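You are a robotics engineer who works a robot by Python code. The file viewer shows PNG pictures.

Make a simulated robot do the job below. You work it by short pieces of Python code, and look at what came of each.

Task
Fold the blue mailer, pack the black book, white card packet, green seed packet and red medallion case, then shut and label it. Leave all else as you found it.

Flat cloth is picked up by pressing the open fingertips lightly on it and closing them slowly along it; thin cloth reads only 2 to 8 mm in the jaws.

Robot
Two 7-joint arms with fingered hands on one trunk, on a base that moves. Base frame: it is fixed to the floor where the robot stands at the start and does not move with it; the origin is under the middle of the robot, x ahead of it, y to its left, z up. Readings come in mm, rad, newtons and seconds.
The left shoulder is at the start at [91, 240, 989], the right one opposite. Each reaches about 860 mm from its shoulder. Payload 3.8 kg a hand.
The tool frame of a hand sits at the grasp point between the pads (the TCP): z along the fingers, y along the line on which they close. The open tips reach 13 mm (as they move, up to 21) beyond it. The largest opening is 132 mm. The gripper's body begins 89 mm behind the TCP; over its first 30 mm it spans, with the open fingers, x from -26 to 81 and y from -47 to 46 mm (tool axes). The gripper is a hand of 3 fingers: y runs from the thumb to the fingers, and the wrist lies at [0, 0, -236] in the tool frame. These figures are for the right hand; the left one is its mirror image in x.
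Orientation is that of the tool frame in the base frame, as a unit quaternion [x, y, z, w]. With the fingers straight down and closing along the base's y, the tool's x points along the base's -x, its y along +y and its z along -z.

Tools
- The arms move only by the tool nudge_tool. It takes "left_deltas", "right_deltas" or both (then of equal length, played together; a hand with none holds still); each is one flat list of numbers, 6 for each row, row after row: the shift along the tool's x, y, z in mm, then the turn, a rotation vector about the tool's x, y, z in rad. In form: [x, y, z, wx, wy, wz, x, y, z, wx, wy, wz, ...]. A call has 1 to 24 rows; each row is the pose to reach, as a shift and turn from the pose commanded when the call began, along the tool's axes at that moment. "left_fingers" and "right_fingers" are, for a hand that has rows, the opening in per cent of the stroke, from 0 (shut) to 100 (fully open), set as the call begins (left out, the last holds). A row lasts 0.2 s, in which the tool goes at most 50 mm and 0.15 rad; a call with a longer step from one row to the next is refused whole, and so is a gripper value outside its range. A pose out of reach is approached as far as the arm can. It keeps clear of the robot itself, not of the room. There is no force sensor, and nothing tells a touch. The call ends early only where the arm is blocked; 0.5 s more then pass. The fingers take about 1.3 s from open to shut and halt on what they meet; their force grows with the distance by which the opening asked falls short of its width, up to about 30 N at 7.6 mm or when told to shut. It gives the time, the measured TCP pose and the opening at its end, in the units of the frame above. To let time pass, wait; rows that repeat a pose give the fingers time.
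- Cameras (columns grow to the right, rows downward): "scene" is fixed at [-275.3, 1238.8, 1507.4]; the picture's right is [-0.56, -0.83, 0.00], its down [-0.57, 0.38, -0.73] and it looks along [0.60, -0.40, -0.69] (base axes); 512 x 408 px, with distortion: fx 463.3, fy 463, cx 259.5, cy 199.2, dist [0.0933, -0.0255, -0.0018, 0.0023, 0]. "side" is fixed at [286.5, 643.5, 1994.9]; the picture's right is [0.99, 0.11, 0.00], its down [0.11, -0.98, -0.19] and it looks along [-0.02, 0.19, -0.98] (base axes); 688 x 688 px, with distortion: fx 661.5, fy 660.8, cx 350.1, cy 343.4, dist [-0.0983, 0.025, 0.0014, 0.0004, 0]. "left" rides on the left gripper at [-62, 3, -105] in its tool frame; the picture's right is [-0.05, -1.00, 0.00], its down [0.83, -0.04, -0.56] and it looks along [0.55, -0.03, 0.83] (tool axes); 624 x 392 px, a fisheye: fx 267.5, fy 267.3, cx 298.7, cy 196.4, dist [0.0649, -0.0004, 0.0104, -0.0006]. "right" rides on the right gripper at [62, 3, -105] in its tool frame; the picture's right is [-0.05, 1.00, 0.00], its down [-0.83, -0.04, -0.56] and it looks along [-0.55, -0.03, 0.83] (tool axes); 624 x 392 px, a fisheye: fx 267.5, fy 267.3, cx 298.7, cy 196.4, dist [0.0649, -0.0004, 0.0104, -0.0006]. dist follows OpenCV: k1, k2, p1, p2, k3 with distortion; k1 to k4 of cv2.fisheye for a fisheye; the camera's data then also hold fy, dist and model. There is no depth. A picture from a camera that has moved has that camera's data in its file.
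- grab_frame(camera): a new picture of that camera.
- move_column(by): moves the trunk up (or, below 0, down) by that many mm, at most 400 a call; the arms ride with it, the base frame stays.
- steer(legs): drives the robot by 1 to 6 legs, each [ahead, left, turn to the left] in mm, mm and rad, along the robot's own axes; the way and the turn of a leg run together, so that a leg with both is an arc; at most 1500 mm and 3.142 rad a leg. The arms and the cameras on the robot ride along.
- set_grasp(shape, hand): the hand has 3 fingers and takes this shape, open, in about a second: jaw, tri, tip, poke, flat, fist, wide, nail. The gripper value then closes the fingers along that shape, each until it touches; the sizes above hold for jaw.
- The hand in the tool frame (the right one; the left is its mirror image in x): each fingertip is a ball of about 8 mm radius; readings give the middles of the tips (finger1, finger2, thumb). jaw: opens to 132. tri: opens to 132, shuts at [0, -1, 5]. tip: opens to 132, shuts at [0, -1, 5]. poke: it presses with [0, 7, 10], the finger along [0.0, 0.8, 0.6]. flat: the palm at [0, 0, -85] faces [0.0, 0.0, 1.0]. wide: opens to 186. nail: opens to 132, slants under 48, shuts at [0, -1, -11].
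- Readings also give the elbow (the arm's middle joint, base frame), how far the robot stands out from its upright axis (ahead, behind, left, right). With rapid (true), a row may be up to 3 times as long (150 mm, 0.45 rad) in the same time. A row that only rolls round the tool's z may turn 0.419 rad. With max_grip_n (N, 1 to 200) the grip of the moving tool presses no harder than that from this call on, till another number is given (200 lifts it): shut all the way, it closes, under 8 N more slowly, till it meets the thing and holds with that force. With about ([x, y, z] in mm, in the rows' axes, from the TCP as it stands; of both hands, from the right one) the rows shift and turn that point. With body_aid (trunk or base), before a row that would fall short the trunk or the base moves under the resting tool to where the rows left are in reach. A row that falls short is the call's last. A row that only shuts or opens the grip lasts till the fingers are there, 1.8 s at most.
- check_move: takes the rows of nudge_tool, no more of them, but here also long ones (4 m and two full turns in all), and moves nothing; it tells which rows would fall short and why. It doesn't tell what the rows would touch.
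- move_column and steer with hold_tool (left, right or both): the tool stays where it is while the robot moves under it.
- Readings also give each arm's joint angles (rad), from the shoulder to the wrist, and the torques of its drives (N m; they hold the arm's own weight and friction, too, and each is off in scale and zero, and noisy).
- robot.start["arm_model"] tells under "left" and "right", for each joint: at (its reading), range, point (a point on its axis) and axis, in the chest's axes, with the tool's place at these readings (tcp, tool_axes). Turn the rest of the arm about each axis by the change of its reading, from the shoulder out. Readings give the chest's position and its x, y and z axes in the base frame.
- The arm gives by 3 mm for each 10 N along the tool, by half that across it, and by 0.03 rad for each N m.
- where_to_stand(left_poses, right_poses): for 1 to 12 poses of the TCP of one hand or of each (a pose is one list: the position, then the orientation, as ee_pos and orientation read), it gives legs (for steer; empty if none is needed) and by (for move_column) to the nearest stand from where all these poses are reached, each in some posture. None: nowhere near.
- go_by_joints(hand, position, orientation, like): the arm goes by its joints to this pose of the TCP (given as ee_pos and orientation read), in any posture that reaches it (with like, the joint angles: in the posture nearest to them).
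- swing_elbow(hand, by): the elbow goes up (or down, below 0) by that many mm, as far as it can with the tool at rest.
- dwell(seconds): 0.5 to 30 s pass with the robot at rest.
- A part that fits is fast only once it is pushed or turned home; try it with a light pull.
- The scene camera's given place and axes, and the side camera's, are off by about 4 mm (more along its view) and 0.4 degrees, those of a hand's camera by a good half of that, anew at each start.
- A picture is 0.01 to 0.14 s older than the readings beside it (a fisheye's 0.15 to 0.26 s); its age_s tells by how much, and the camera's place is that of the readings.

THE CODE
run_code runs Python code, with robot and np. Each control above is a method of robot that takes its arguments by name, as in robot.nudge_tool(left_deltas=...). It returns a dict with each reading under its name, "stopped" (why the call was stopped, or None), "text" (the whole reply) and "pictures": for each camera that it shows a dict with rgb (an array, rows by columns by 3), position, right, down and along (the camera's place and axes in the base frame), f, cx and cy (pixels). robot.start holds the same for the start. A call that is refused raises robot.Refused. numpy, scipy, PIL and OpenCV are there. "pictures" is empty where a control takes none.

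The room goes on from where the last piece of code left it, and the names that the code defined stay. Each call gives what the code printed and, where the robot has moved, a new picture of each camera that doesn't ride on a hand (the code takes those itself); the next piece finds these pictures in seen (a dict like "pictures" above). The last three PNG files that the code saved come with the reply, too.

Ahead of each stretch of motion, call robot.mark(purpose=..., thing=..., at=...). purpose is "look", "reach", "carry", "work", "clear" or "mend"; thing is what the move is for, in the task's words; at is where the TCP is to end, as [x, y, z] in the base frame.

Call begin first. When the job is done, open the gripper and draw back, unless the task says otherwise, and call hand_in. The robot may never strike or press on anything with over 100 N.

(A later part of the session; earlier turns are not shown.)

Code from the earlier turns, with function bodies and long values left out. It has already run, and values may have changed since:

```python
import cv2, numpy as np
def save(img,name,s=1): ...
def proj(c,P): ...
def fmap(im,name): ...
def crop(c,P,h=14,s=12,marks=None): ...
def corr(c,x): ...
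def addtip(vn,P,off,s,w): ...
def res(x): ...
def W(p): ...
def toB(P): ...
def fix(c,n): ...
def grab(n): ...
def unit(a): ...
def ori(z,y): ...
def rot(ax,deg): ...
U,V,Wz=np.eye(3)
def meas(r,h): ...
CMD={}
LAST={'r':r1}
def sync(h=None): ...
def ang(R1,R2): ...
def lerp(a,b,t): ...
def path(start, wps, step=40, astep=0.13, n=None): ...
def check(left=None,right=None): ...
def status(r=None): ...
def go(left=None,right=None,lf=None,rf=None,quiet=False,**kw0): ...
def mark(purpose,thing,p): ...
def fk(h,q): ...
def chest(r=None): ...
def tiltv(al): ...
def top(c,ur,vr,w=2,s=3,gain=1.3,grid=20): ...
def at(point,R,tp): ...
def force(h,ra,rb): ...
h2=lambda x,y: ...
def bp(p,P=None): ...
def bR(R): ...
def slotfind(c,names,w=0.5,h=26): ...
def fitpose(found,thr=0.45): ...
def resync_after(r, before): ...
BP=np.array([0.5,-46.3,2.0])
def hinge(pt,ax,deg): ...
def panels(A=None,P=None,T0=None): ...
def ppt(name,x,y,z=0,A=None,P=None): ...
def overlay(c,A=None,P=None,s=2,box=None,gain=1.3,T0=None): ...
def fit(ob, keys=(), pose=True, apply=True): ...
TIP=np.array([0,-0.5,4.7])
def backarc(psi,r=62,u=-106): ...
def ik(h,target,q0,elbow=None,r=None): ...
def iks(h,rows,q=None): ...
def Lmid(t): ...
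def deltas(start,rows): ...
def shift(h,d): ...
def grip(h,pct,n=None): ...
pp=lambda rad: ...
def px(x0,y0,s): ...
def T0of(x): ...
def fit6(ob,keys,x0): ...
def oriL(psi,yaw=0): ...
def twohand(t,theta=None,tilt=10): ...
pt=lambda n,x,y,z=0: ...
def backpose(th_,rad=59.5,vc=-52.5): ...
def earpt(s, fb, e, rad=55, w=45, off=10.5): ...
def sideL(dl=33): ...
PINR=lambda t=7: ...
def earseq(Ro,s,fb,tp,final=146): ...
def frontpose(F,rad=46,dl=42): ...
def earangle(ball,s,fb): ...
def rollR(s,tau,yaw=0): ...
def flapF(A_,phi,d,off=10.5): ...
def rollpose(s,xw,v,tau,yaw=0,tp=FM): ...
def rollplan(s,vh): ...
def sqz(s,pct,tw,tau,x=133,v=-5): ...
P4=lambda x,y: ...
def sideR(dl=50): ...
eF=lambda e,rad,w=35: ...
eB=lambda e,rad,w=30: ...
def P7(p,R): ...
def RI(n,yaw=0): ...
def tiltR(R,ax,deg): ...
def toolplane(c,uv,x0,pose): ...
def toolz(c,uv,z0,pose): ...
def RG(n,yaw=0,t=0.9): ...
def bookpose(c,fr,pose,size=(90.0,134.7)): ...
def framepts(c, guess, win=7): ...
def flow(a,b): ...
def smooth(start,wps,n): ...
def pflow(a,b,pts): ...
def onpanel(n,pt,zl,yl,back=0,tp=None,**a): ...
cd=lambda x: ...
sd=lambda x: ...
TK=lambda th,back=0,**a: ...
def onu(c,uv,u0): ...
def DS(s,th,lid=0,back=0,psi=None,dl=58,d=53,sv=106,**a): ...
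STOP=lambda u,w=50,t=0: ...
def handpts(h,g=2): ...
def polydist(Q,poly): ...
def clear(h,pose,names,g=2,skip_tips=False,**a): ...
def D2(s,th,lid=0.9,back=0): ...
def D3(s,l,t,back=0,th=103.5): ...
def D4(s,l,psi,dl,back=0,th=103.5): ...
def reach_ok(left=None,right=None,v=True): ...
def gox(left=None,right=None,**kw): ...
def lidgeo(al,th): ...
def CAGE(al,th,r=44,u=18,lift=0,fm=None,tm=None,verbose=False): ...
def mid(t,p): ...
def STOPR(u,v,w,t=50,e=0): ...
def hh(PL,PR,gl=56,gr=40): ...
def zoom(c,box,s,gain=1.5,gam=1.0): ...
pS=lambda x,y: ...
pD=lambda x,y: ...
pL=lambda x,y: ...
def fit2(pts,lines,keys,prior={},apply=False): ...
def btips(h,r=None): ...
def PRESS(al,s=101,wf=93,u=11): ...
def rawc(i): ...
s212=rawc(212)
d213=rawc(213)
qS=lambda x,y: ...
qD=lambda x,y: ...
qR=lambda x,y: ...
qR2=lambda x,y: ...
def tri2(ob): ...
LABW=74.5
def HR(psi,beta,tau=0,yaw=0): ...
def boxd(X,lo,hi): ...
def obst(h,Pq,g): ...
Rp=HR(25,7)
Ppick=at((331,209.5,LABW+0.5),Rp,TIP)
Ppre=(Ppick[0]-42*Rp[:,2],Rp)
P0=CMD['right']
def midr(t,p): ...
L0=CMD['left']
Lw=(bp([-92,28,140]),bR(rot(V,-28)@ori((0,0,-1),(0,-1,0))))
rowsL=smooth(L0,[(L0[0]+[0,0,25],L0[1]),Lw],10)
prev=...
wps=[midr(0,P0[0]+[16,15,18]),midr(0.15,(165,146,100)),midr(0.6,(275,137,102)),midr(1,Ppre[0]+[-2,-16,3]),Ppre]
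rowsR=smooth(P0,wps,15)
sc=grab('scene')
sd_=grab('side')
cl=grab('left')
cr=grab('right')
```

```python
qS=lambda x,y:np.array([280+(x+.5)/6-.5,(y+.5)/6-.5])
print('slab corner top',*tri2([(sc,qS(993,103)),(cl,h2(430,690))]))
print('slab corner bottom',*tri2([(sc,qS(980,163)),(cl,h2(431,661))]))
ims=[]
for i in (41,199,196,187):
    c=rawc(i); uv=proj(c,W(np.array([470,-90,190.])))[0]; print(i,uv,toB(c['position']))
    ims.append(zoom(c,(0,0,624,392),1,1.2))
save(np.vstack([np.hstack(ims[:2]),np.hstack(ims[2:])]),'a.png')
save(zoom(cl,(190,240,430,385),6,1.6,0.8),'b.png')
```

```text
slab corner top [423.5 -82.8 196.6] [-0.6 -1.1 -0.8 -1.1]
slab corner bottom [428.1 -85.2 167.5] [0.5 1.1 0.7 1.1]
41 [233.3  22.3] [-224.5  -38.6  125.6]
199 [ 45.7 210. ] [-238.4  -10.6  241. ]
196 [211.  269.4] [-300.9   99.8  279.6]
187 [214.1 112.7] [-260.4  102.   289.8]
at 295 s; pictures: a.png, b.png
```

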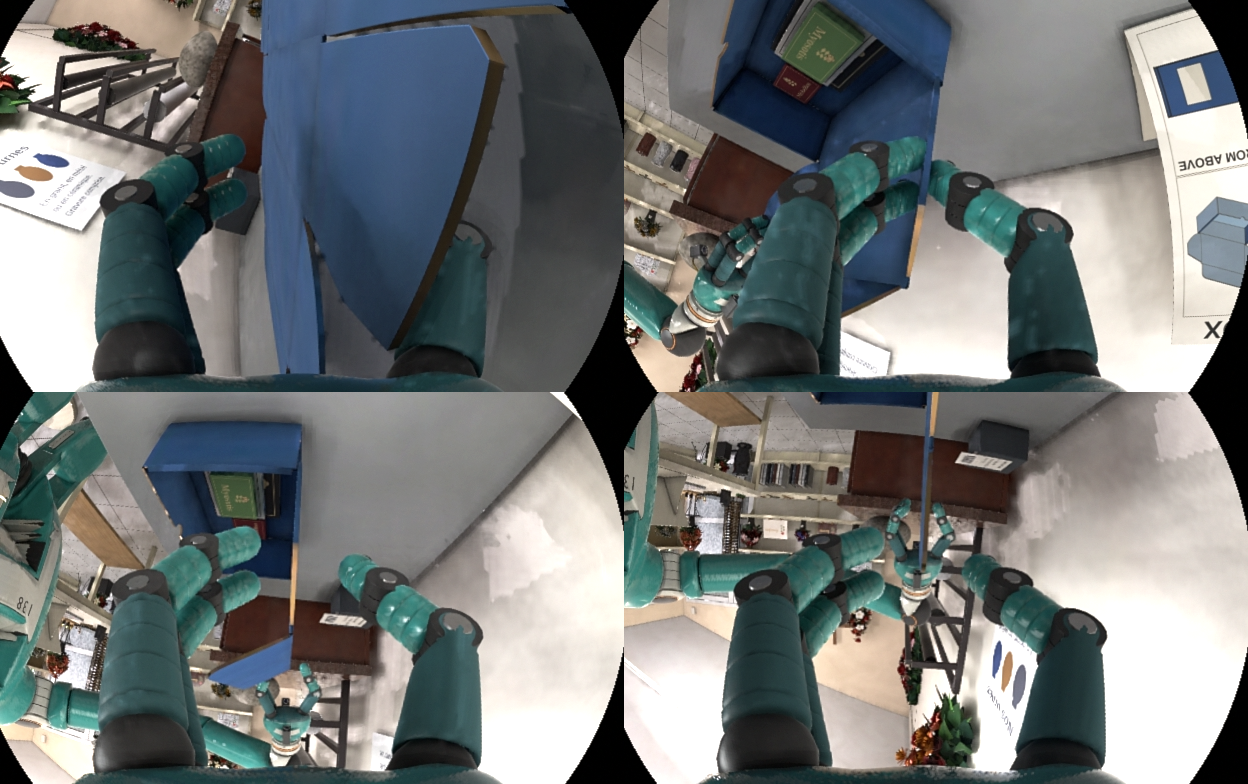

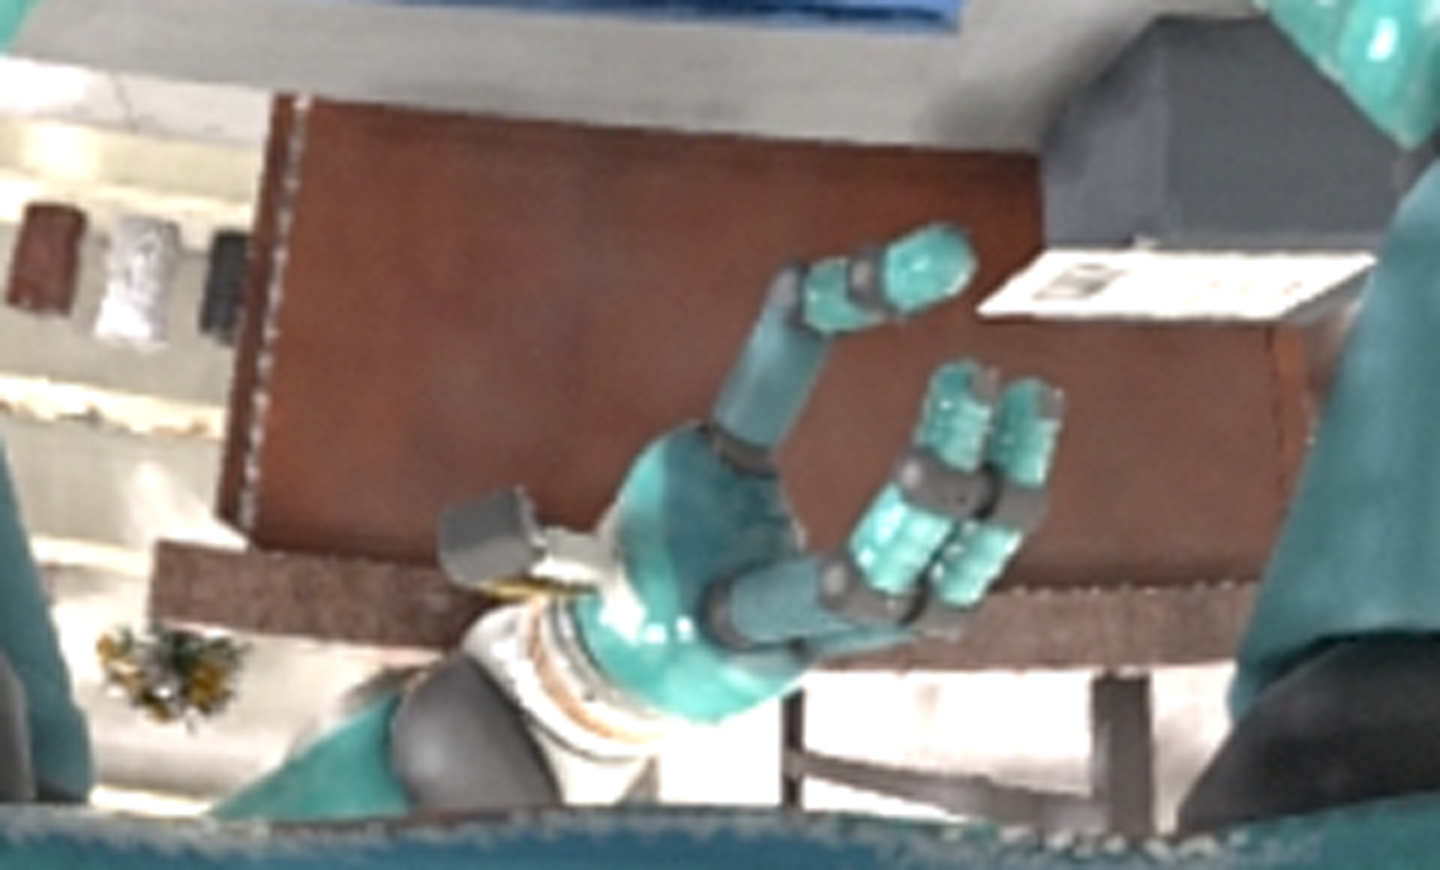

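```python
def cab(X): return np.minimum(boxd(X,(421,-88,164),(1200,420,200)),boxd(X,(432,-80,-800),(1200,420,170)))
def armclr(Pq,el):
    wr=Pq[0]-236*Pq[1][:,2]; X=np.linspace(wr,el,25); H=handpts('right',34); Xh=H[:,:3]@Pq[1].T+Pq[0]
    return round(min((cab(X)-40).min(),(cab(Xh)-H[:,3]).min()))
def worst(Pq,sh=np.array([215,-434,397.]),l1=320,l2=300):
    wr=Pq[0]-236*Pq[1][:,2]; d=np.linalg.norm(wr-sh); a=(l1*l1-l2*l2+d*d)/(2*d); rr=np.sqrt(max(l1*l1-a*a,0)); n=(wr-sh)/d
    e1=unit(np.cross(n,Wz)); e2=np.cross(e1,n)
    return min(armclr(Pq,sh+a*n+rr*(cd(t)*e1+sd(t)*e2)) for t in range(-90,91,10))
Rp=HR(0,7); Ppick=at((318,209.5,LABW+0.5),Rp,TIP); Ppre=(Ppick[0]-42*Rp[:,2],Rp)
P0=CMD['right']; w0=P0[0]-236*P0[1][:,2]; w1=Ppre[0]-236*Rp[:,2]
def viaw(t,wp): R=lerp(P0,Ppre,t)[1]; return (np.array(wp,float)+236*R[:,2],R)
wps=[viaw(0.04,w0+[-28,-4,8]),viaw(0.3,(345,-8,222)),viaw(0.65,(325,-52,172)),viaw(0.9,(319,-72,130)),Ppre]
rowsR=smooth(P0,wps,14); prev=P0; q=LAST['r']['right_joint angles']
print('now',armclr(P0,toB(LAST['r']['right_elbow'])))
for Pq in rowsR+[Ppick]:
    q,e,el=ik('right',Pq,q)
    print(np.round(Pq[0]),np.round(Pq[0]-236*Pq[1][:,2]),round(ang(Pq[1],prev[1]),3),obst('right',Pq,34),'cab',armclr(Pq,el),worst(Pq),np.round(el),' '.join('%.2f'%a for a in q)); prev=Pq
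t=reach_ok(None,rowsR+[Ppick])
# the placing, to see that it is in reach with no yaw
Rq=HR(0,45,0,3.4); Pq1=at((-15,18,153),Rq,TIP); Pq2=at((-12,-10,100),Rq,TIP)
t=reach_ok(None,[Ppre,Ppick,(Ppick[0]+[0,-40,40],Rp),(np.array([150,70,170.]),HR(0,30)),Pq1,Pq2,(Pq2[0]+[0,-25,5],Rq)])
```

```text
now -7
[222. 147. 119.] [399.  39. 231.] 0.009 {'box': 95, 'holder': 78, 'label': 66, 'table': 85} cab -2 -11 [ 445. -209.  392.] 1.42 1.18 -1.82 1.27 0.25 0.63 1.08
[210. 150. 125.] [386.  36. 234.] 0.027 {'box': 90, 'holder': 82, 'label': 71, 'table': 91} cab 9 -5 [ 449. -213.  387.] 1.38 1.19 -1.73 1.32 0.18 0.55 1.14
[202. 153. 130.] [371.  24. 234.] 0.079 {'box': 90, 'holder': 86, 'label': 77, 'table': 94} cab 21 1 [ 457. -222.  380.] 1.32 1.22 -1.62 1.41 0.16 0.42 1.16
[202. 156. 133.] [360.   8. 228.] 0.106 {'box': 93, 'holder': 87, 'label': 80, 'table': 94} cab 26 4 [ 467. -235.  366.] 1.22 1.24 -1.49 1.50 0.18 0.27 1.13
[203. 158. 135.] [348.  -7. 221.] 0.109 {'box': 94, 'holder': 86, 'label': 82, 'table': 94} cab 26 9 [ 474. -249.  345.] 1.09 1.24 -1.32 1.57 0.21 0.13 1.07
[212. 160. 132.] [342. -21. 210.] 0.106 {'box': 101, 'holder': 79, 'label': 77, 'table': 88} cab 16 11 [ 480. -265.  316.] 0.93 1.21 -1.12 1.62 0.23 0.01 1.00
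[224. 161. 126.] [337. -34. 196.] 0.109 {'box': 105, 'holder': 70, 'label': 68, 'table': 81} cab 10 13 [ 479. -284.  279.] 0.75 1.15 -0.90 1.65 0.21 -0.10 0.94
[236. 162. 121.] [331. -45. 182.] 0.109 {'box': 100, 'holder': 61, 'label': 58, 'table': 73} cab 19 17 [ 472. -303.  241.] 0.61 1.06 -0.71 1.67 0.16 -0.19 0.89
[250. 163. 115.] [325. -54. 168.] 0.106 {'box': 97, 'holder': 55, 'label': 46, 'table': 65} cab 31 20 [ 458. -320.  204.] 0.50 0.95 -0.55 1.68 0.09 -0.27 0.85
[269. 162. 107.] [323. -63. 152.] 0.109 {'box': 98, 'holder': 51, 'label': 33, 'table': 55} cab 41 23 [ 439. -339.  169.] 0.40 0.83 -0.41 1.67 0.01 -0.31 0.81
[287. 161.  98.] [320. -70. 136.] 0.106 {'box': 101, 'holder': 52, 'label': 28, 'table': 44} cab 54 26 [ 414. -354.  139.] 0.34 0.71 -0.30 1.66 -0.07 -0.33 0.78
[304. 161.  89.] [319. -72. 122.] 0.089 {'box': 106, 'holder': 50, 'label': 28, 'table': 35} cab 65 27 [ 389. -363.  118.] 0.31 0.60 -0.20 1.63 -0.15 -0.33 0.76
[314. 163.  83.] [318. -71. 113.] 0.053 {'box': 110, 'holder': 49, 'label': 29, 'table': 28} cab 70 28 [ 371. -366.  106.] 0.30 0.53 -0.14 1.60 -0.19 -0.32 0.74
[318. 163.  81.] [318. -71. 110.] 0.018 {'box': 111, 'holder': 48, 'label': 29, 'table': 25} cab 68 28 [ 364. -367.  102.] 0.29 0.50 -0.12 1.59 -0.20 -0.31 0.72
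[318. 205.  76.] [318. -29. 105.] 0.0 {'box': 113, 'holder': 6, 'label': 15, 'table': 20} cab 68 17 [ 351. -327.  110.] 0.42 0.48 -0.12 1.41 -0.19 -0.25 0.70
every row is in reach
right fingertips at the last pose, as now bent (base frame): [[715.0, 359.0, 901.0], [724.0, 337.0, 900.0], [713.0, 345.0, 851.0]]
every row is in reach
right fingertips at the last pose, as now bent (base frame): [[373.0, 574.0, 921.0], [383.0, 552.0, 920.0], [346.0, 547.0, 885.0]]
at 295 s; pictures: scene, side
```

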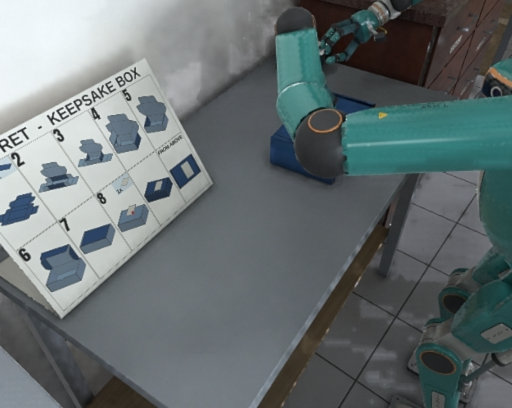

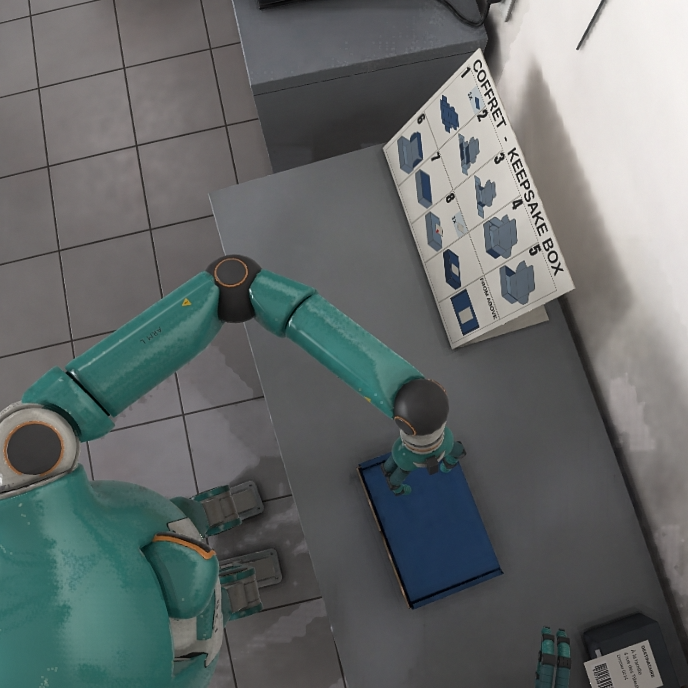

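```python
Ppick=at((316,209.5,LABW+0.5),Rp,TIP); Ppre=(Ppick[0]-42*Rp[:,2],Rp)
wps=[viaw(0.04,w0+[-34,-4,8]),viaw(0.3,(325,-6,222)),viaw(0.65,(302,-52,172)),viaw(0.9,(309,-72,130)),Ppre]
rowsR=smooth(P0,wps,14)
print([worst(Pq) for Pq in rowsR],[min(obst('right',Pq,34).values()) for Pq in rowsR])
mark('mend','label, reached anew clear of the cabinet',Ppre[0])
r=gox(None,rowsR)
print('cab',armclr(meas(r,'right'),toB(r['right_elbow'])))
sc=grab('scene'); sd_=grab('side'); cl=grab('left'); cr=grab('right')
def drawlab(im,c,s,pts,col=(255,255,0),off=(0,0)):
    im=np.ascontiguousarray(im)
    q=np.array(list(pts)+[pts[0]],float); X=np.vstack([np.linspace(a,b,10) for a,b in zip(q,q[1:])]); uv=(proj(c,W(X))-off+.5)*s-.5
    for a,b in zip(uv,uv[1:]): cv2.line(im,tuple(int(round(t*8)) for t in a),tuple(int(round(t*8)) for t in b),col,1,cv2.LINE_AA,3)
    return im
LAB=[(291,197,LABW),(367,197,LABW),(367,312,LABW),(291,312,LABW)]
save(np.vstack([zoom(cl,(0,0,624,392),2,1.2),drawlab(zoom(cr,(0,0,624,392),2,1.2),cr,2,LAB)]),'b.png')
```

```text
[-11, -4, 4, 10, 18, 22, 25, 29, 33, 33, 33, 31, 29, 29] [66, 72, 80, 81, 79, 83, 81, 74, 64, 45, 31, 28, 28, 25]
left p [-78.8  38.6 135.3] err [0.1 1.3 0.5] aerr [0. 0. 0.] g 54.3 q 1.29 0.76 -0.97 1.55 -1.58 1.37 1.03 elb [-397. -148.  323.]
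right p [320.3 164.3  80.4] err [ 4.3  1.1 -0.8] aerr [ 0.  -0.6  0.2] g 34.0 q 0.29 0.47 -0.09 1.59 -0.13 -0.30 0.60 elb [ 357. -368.   95.]
cab 65
at 298 s; pictures: scene, side, b.png
```

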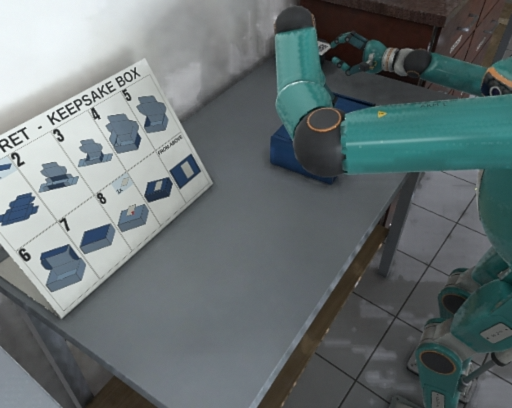

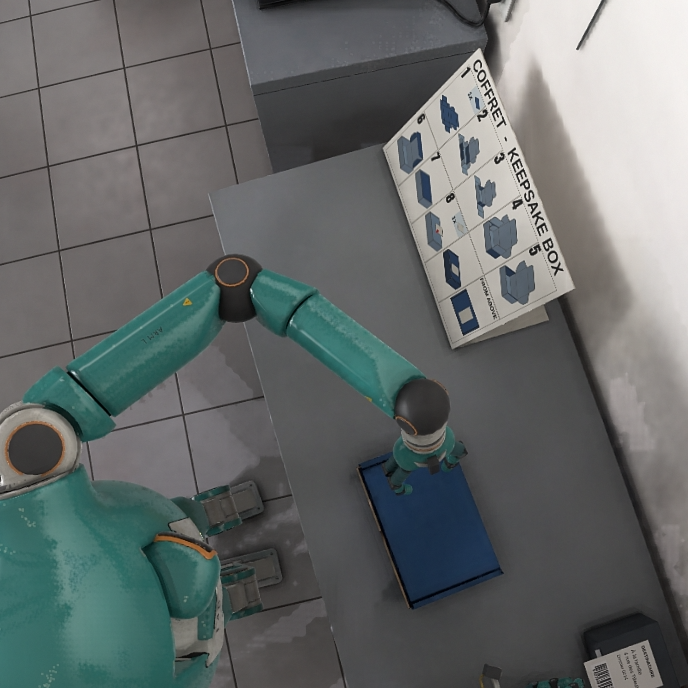

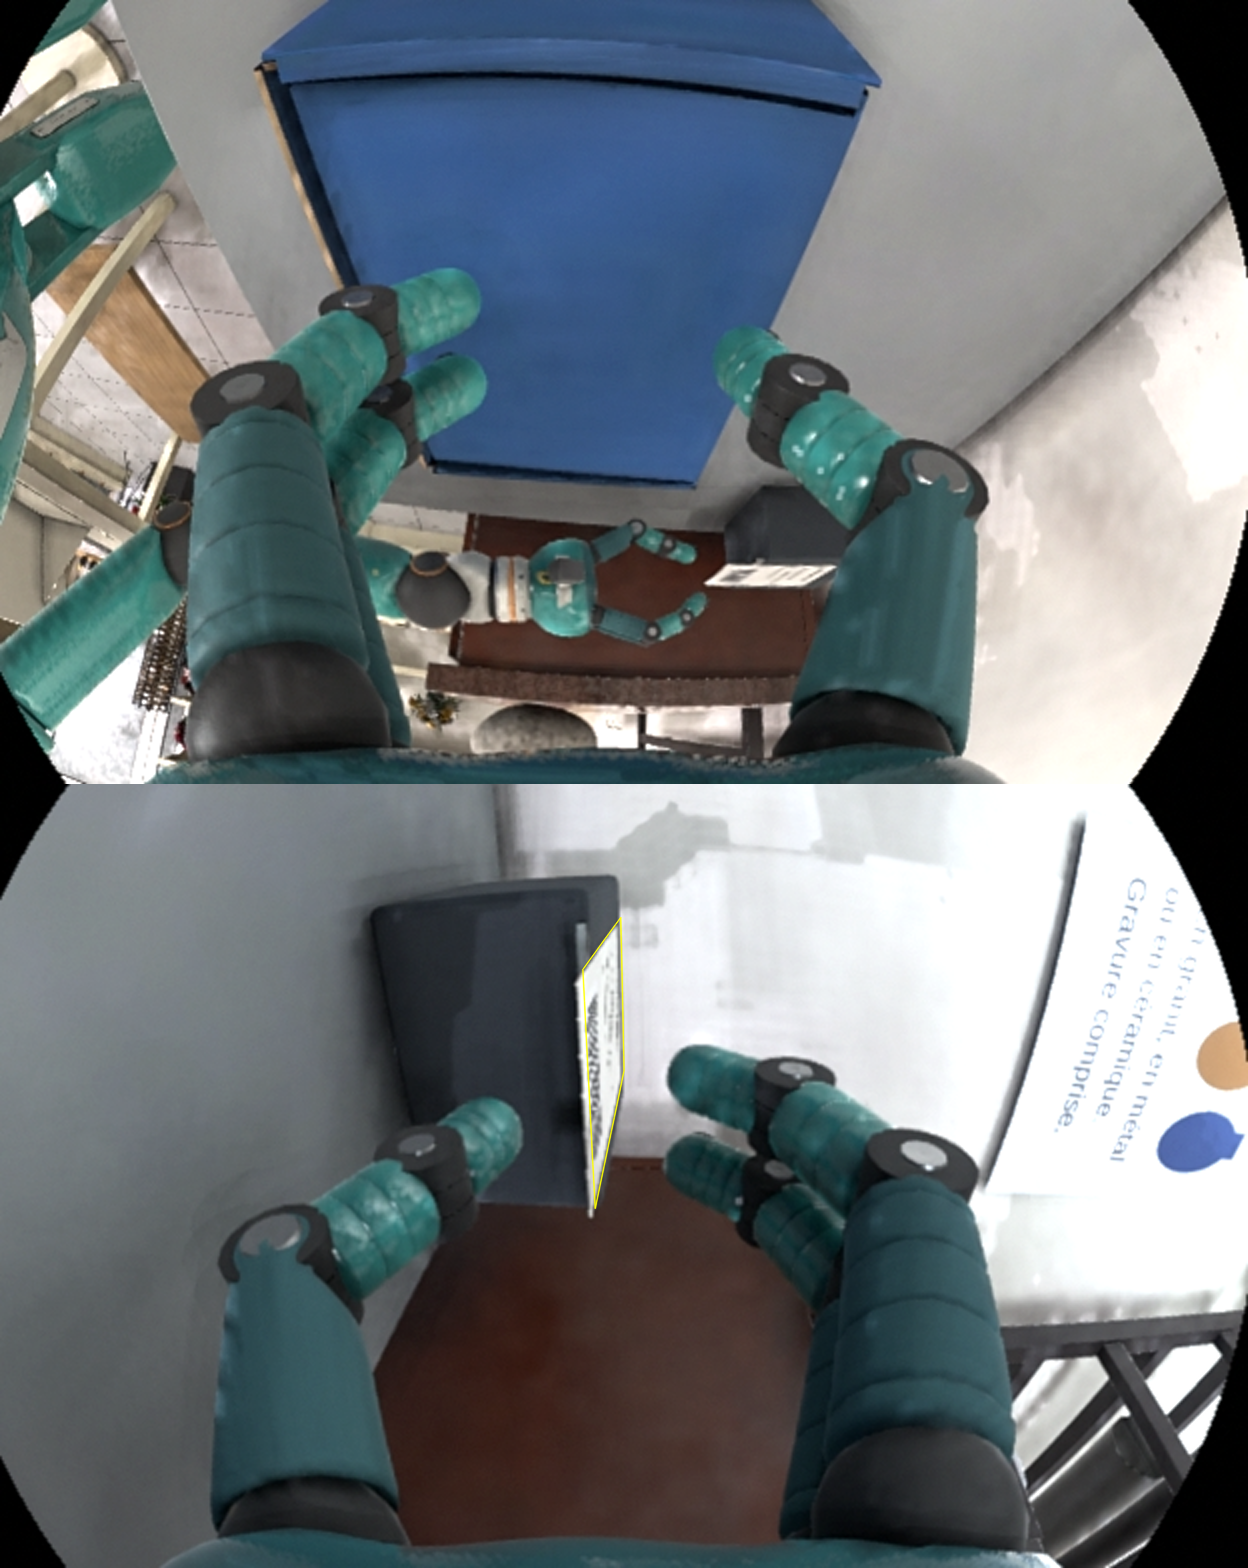

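```python
g2=lambda x,y:h2(x,y-784)
print('FL',*tri2([(s212,qS_(797,444)) if False else (cr,g2(577,985)),(d213,np.array([570+134.5/10-.5,600+628.5/10-.5]))]))
print('FR',*tri2([(cr,g2(591,1219)),(s212,np.array([272+998.5/16-.5,28+272.5/16-.5]))]))
print('bar',*tri2([(cr,g2(577,923)),(d213,np.array([570+245.5/10-.5,600+503.5/10-.5]))]))
print(toB(cr['position']))
```

```text
FL [293.5 198.   72.2] [-0.6 -1.9  0.2  1.6]
FR [372.1 197.1  73.5] [ 0.4  0.3 -0.3  0.4]
bar [281.3 223.   69.1] [-0.4 -1.1  0.3  0.9]
[262.5  60.6  96.3]
at 298 s; pictures: none, as the robot has not moved
```

```python
LABW=73.5
Ppick=at((318,210.5,LABW+0.5),Rp,TIP)
rowsR=smooth(CMD['right'],[Ppick],5)
mark('reach','label',Ppick[0])
r=gox(None,rowsR)
print(btips('right'))
T=btips('right'); mid_=(T[:2].mean(0)+T[2])/2; print(mid_)
if abs(mid_[2]-74)<2.0 and 207<mid_[1]<213.5:
    grip('right',0,10)
    print(btips('right'))
sc=grab('scene'); sd_=grab('side'); cl=grab('left'); cr=grab('right')
LAB=[(293,197.5,LABW),(369,197.5,LABW),(369,312,LABW),(293,312,LABW)]
save(np.vstack([zoom(cl,(260,230,468,360),6,1.2),drawlab(zoom(cr,(0,0,624,392),2,1.2),cr,2,LAB)]),'b.png')
```

```text
left p [-78.7  38.6 135.1] err [0.2 1.2 0.3] aerr [0. 0. 0.] g 54.3 q 1.29 0.76 -0.97 1.55 -1.58 1.37 1.03 elb [-397. -148.  323.]
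right p [321.2 207.6  73.1] err [ 3.2  1.7 -2. ] aerr [ 0.  -0.6  0.2] g 34.0 q 0.42 0.46 -0.10 1.39 -0.12 -0.23 0.59 elb [ 347. -325.  108.]
[[309.4 215.2  97.5]
 [331.9 215.3  96.9]
 [321.8 208.3  46.3]]
[321.2 211.8  71.8]
at 299 s; pictures: scene, side, b.png
```

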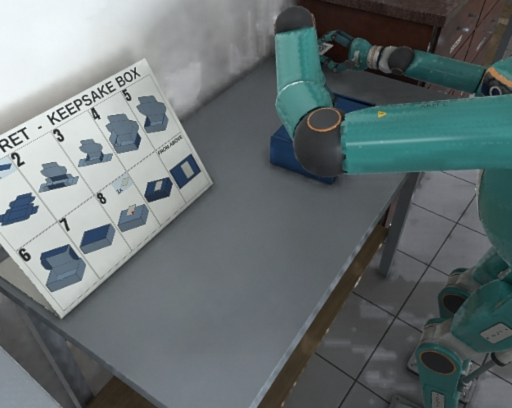

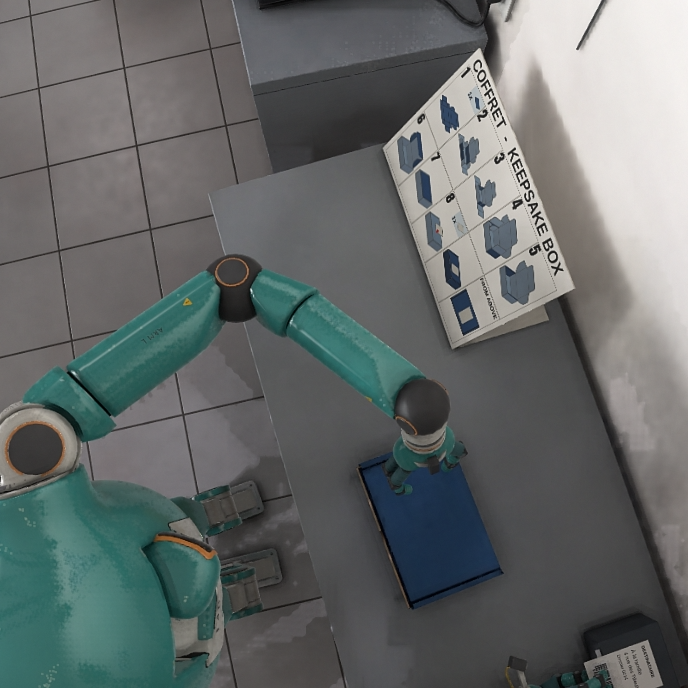

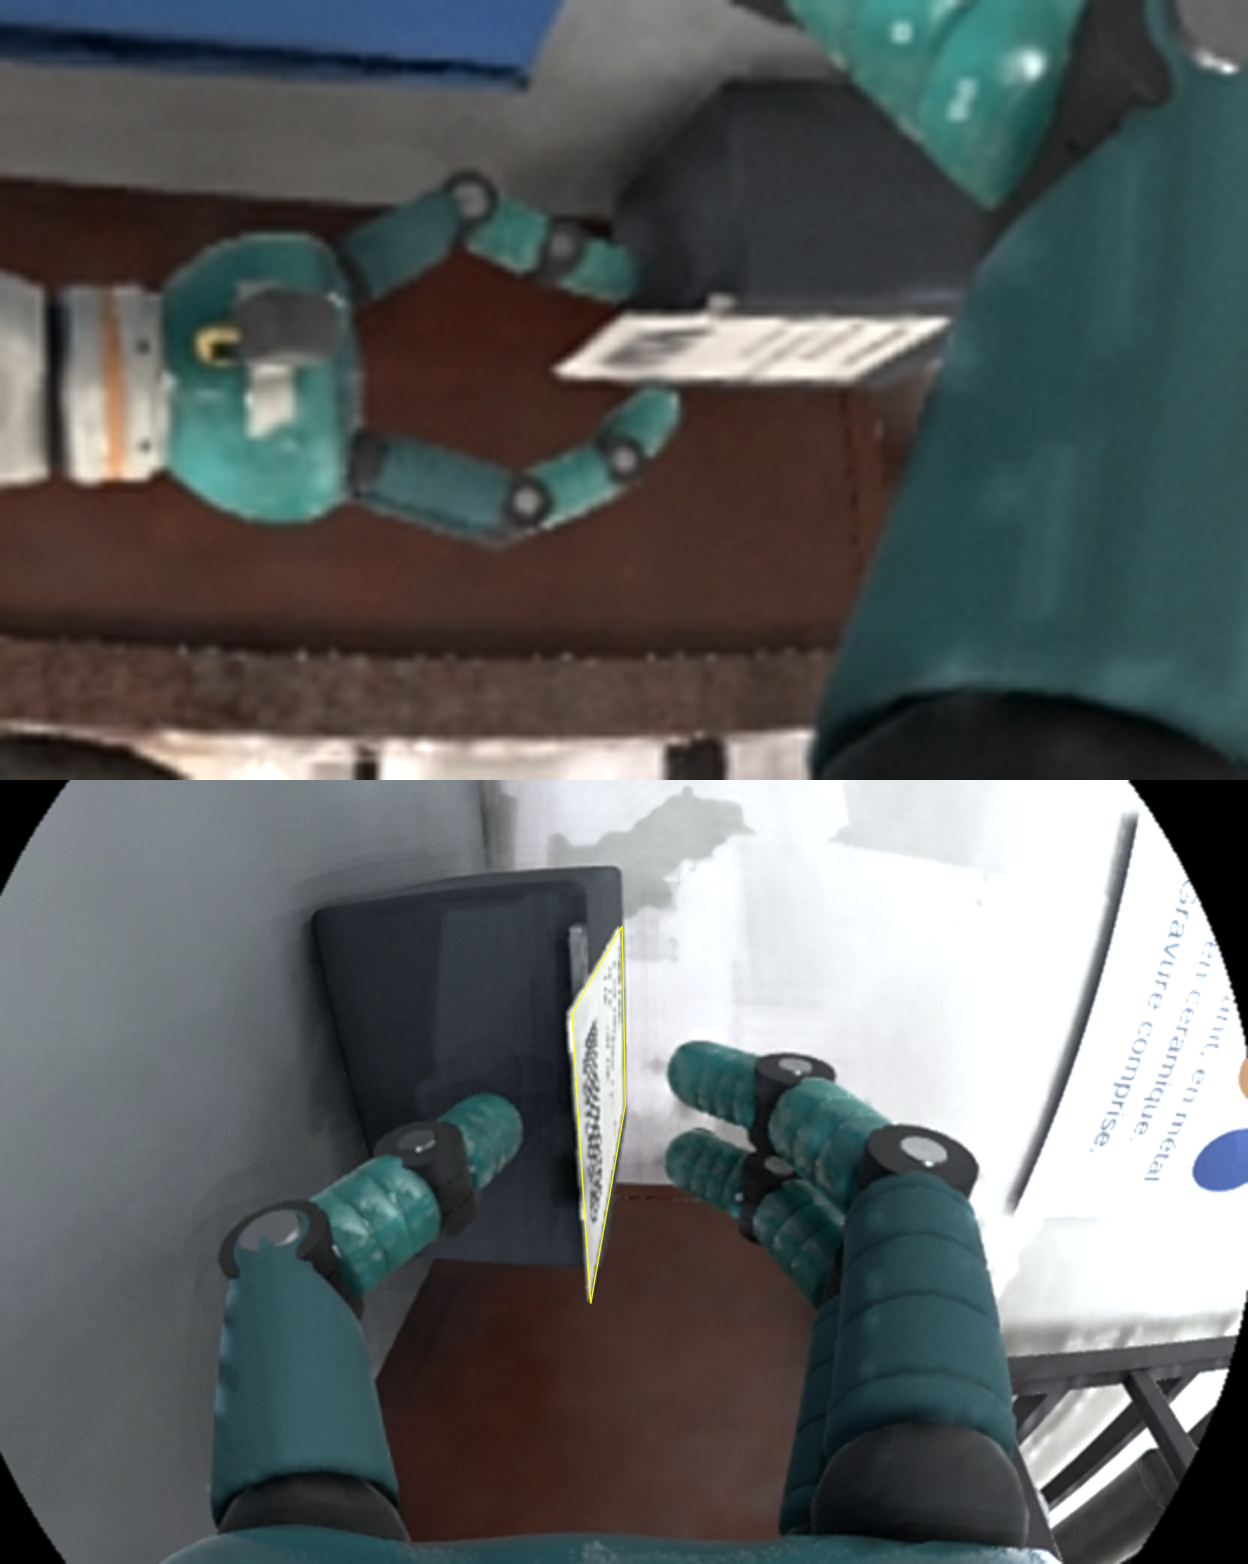

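```python
Pk=(CMD['right'][0]+[0,-1,2.0],CMD['right'][1])
r=go(None,[Pk]*5,rf=0,max_grip_n=10)
print(r['right_fingertips']); print(btips('right'))
sc=grab('scene'); sd_=grab('side'); cl=grab('left'); cr=grab('right')
save(np.vstack([zoom(cl,(260,230,468,360),6,1.2),drawlab(zoom(cr,(0,0,624,392),2,1.2),cr,2,LAB)]),'b.png')
```

```text
left p [-78.7  38.6 135.1] err [0.2 1.2 0.3] aerr [0. 0. 0.] g 54.3 q 1.29 0.76 -0.97 1.55 -1.58 1.37 1.03 elb [-397. -148.  323.]
right p [322.6 207.9  77.4] err [4.6 3.  0.3] aerr [ 0.  -0.6  0.2] g 2.4 q 0.42 0.47 -0.10 1.40 -0.12 -0.24 0.59 elb [ 352. -326.  108.]
[[12.3, 8.5, 5.1], [-11.6, 7.5, 5.3], [0.3, -10.5, 3.7]]
[[310.2 214.   85.1]
 [334.1 214.1  84.3]
 [322.4 210.3  66.5]]
at 301 s; pictures: scene, side, b.png
```

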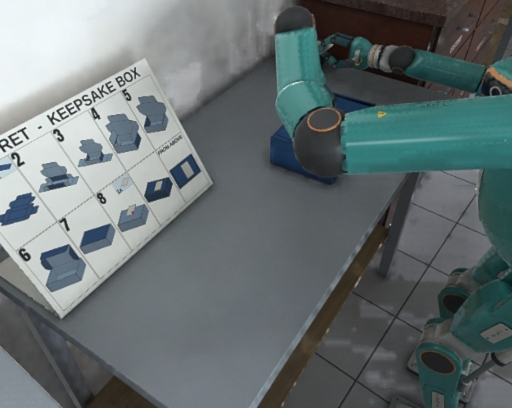

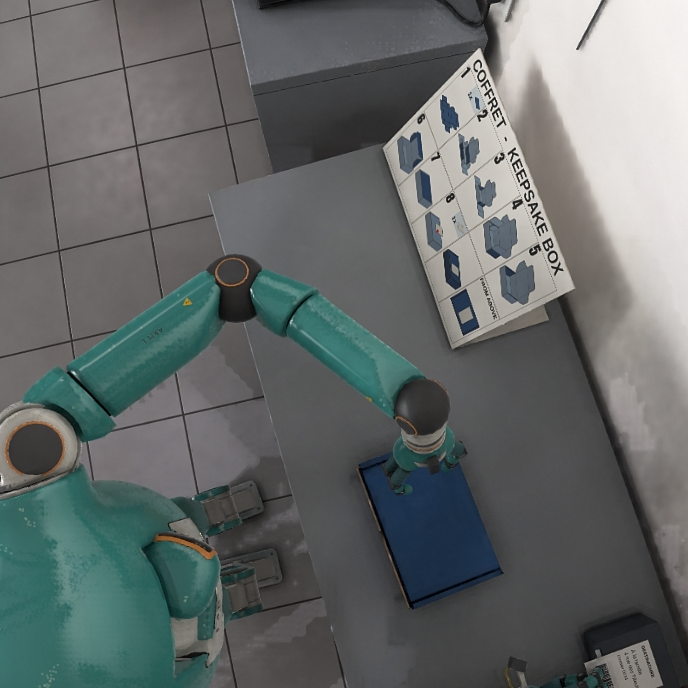

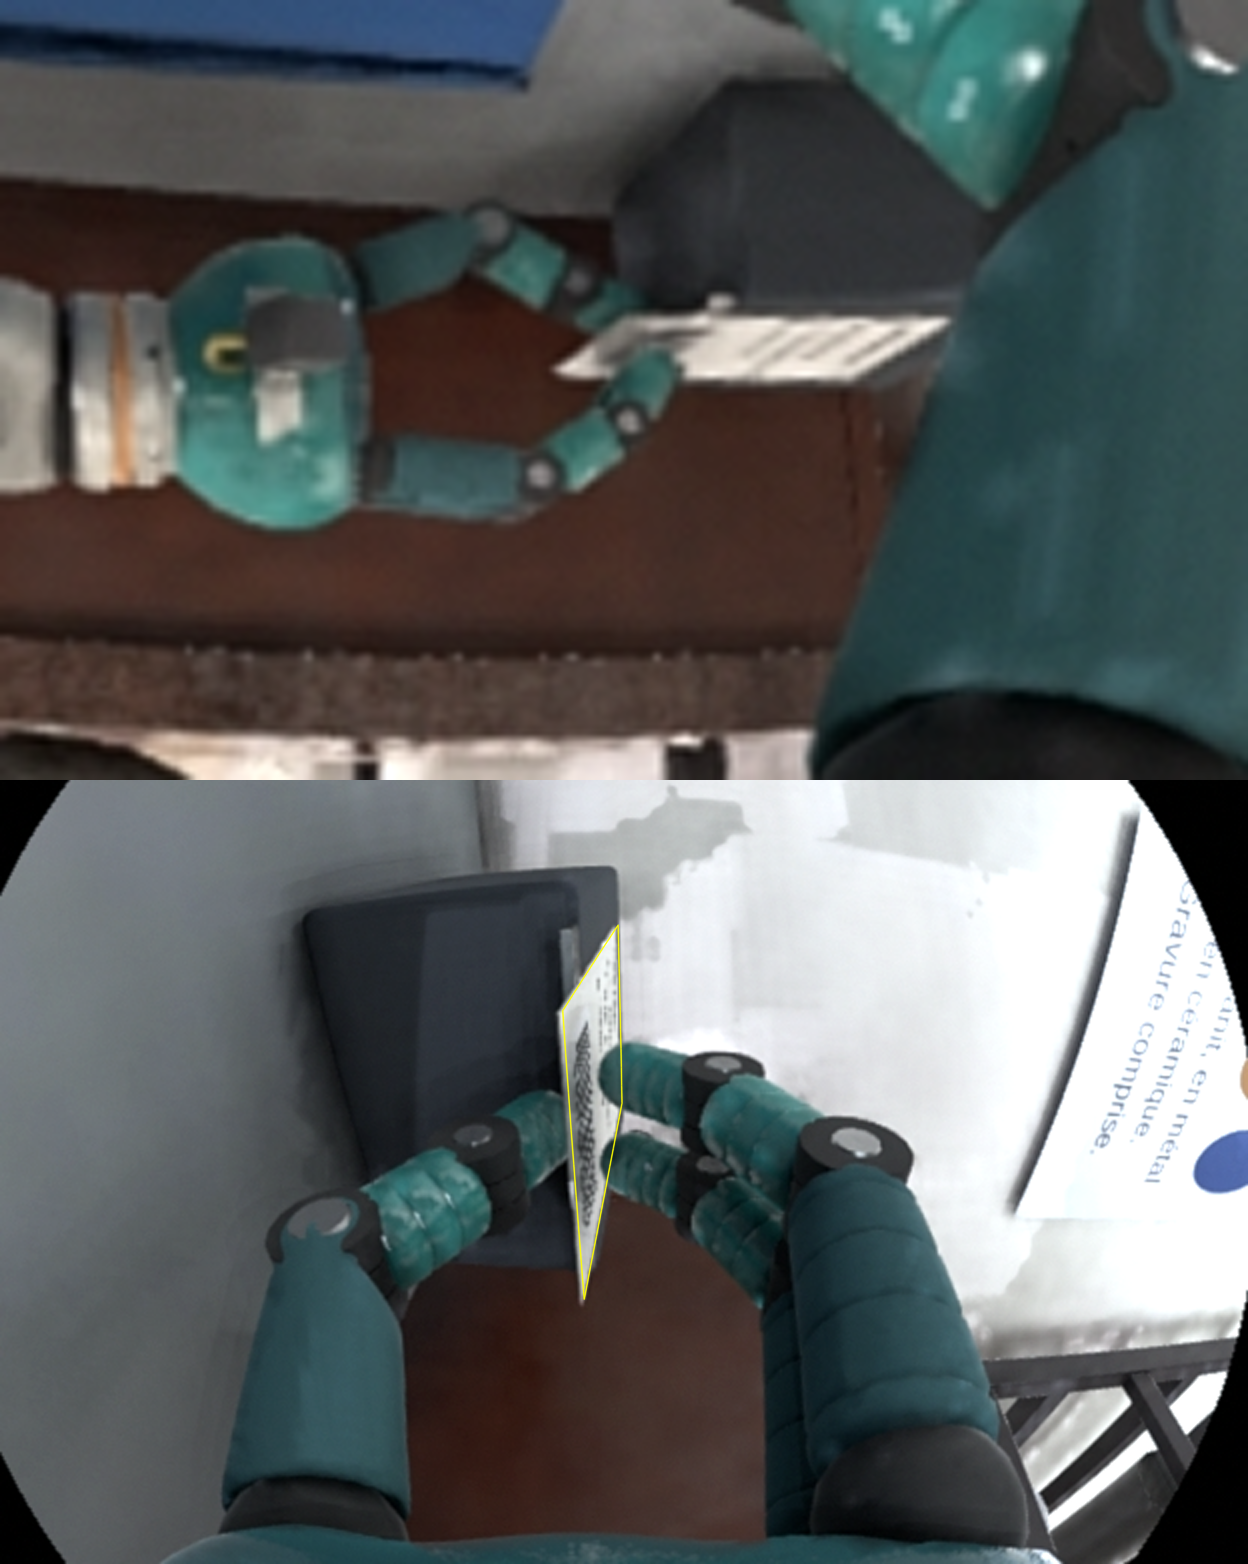

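```python
Pk=(CMD['right'][0]+[0,0,-1.5],CMD['right'][1])
r=go(None,[Pk])
print(r['right_fingertips']); print(btips('right'))
grip('right',0,14); print(btips('right')); status()
cl=grab('left'); cr=grab('right')
save(np.vstack([zoom(cl,(260,230,468,360),6,1.2),drawlab(zoom(cr,(0,0,624,392),2,1.2),cr,2,LAB)]),'b.png')
```

```text
left p [-78.8  38.5 135.1] err [0.2 1.1 0.3] aerr [0. 0. 0.] g 54.3 q 1.29 0.76 -0.97 1.55 -1.58 1.37 1.03 elb [-397. -148.  323.]
right p [322.5 206.8  75.4] err [ 4.5  1.9 -0.2] aerr [ 0.  -0.6  0.2] g 0.3 q 0.42 0.46 -0.10 1.40 -0.12 -0.23 0.59 elb [ 348. -325.  108.]
[[12.1, 4.8, 4.3], [-12.1, 4.7, 4.9], [-0.5, -9.0, 3.0]]
[[310.3 211.6  79.5]
 [334.5 212.3  79.6]
 [323.1 208.7  66.1]]
grip right None 0.0 [[12.1, 4.8, 4.3], [-12.4, 5.6, 3.8], [0.0, -7.8, 2.9]] 301.7
[[310.4 211.5  79.5]
 [334.9 211.2  80.6]
 [322.7 208.7  67.3]]
left p [-78.8  38.5 135.1] err [0.2 1.1 0.3] aerr [0. 0. 0.] g 54.3 q 1.29 0.76 -0.97 1.55 -1.58 1.37 1.03 elb [-397. -148.  323.]
right p [322.6 206.7  75.4] err [ 4.6  1.8 -0.2] aerr [ 0.  -0.6  0.2] g 0.0 q 0.42 0.46 -0.10 1.40 -0.12 -0.23 0.59 elb [ 348. -325.  108.]
at 302 s; pictures: scene, side, b.png
```

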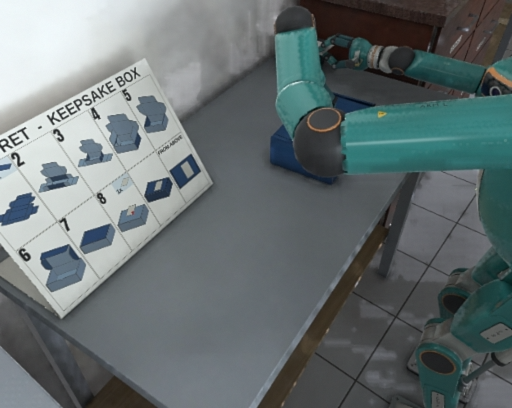

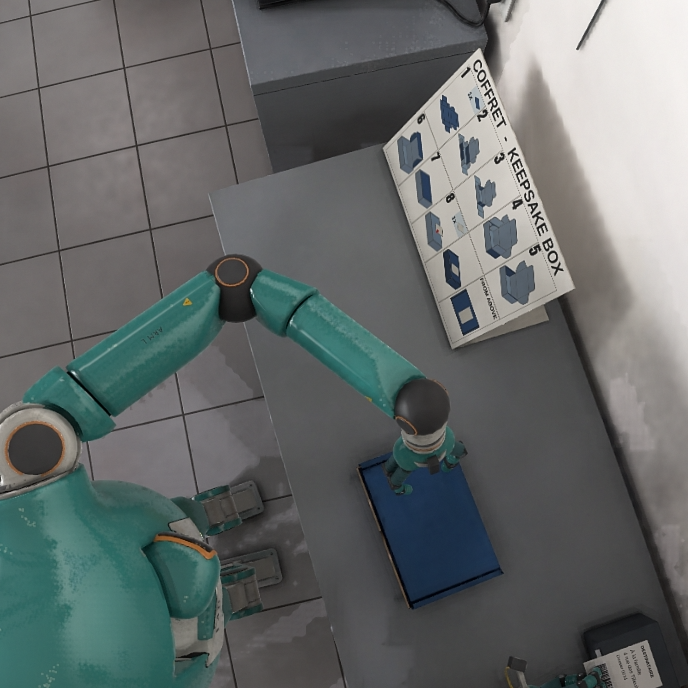

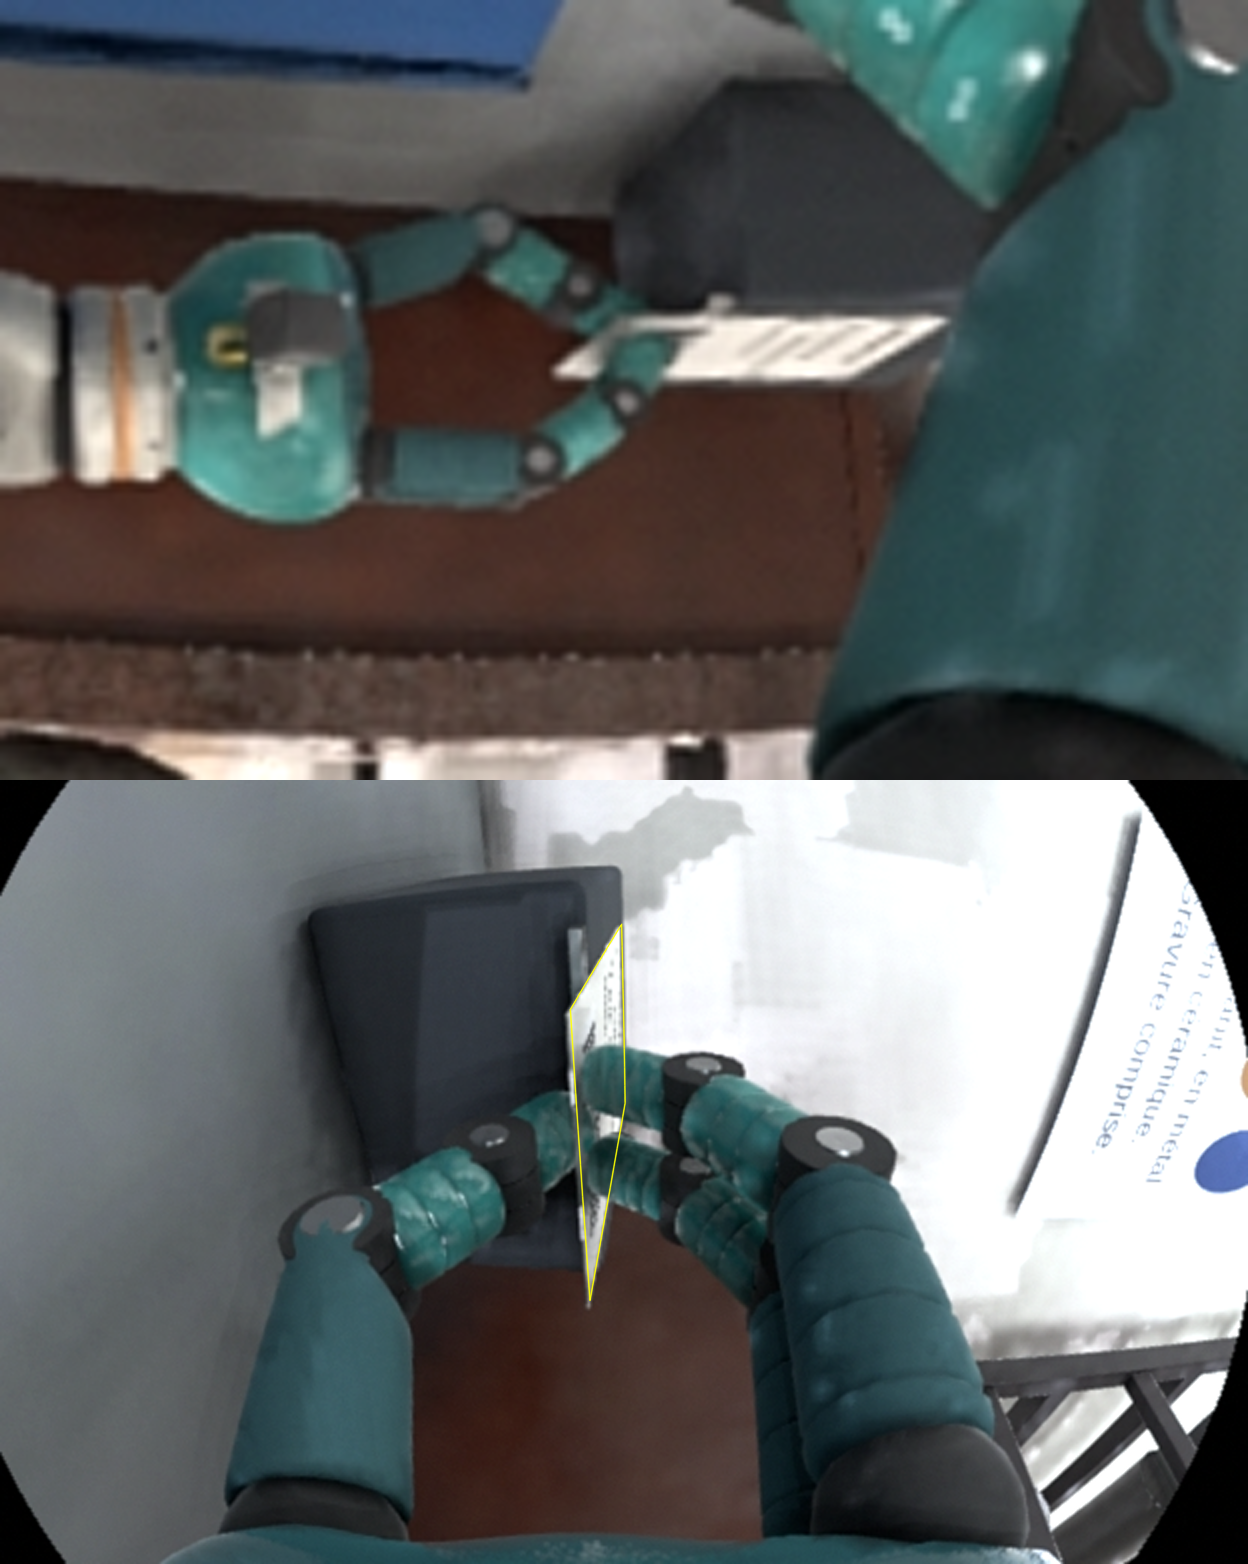

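```python
P0=CMD['right']
rowsR=[(P0[0]+np.array(d,float),P0[1]) for d in ((0,-3,0.7),(0,-9,2.5),(-1,-18,7),(-2,-28,15),(-4,-36,26),(-5,-40,34))]
mark('carry','label',(-12,-10,100))
r0=LAST['r']
r=gox(None,rowsR)
print(r['right_fingertips'],force('right',r0,r))
sc=grab('scene'); sd_=grab('side'); cl=grab('left'); cr=grab('right')
save(np.vstack([zoom(cl,(260,230,468,360),6,1.2),zoom(cr,(0,0,624,392),2,1.1)]),'b.png')
save(zoom(sd_,(480,590,688,688),6,1.4,0.8),'c.png')
```

```text
left p [-78.9  38.5 135. ] err [0.1 1.2 0.2] aerr [0. 0. 0.] g 54.3 q 1.29 0.76 -0.97 1.55 -1.58 1.37 1.03 elb [-397. -148.  323.]
right p [317.9 167.2 108.4] err [ 4.9  2.3 -1.2] aerr [-0.  -0.6  0.2] g 0.0 q 0.31 0.51 -0.09 1.66 -0.08 -0.38 0.59 elb [ 367. -363.  105.]
[[12.1, 4.9, 5.0], [-12.0, 3.9, 4.4], [0.0, -7.8, 2.9]] [-0.6 10.7 -2.8]
at 303 s; pictures: scene, side, b.png, c.png
```

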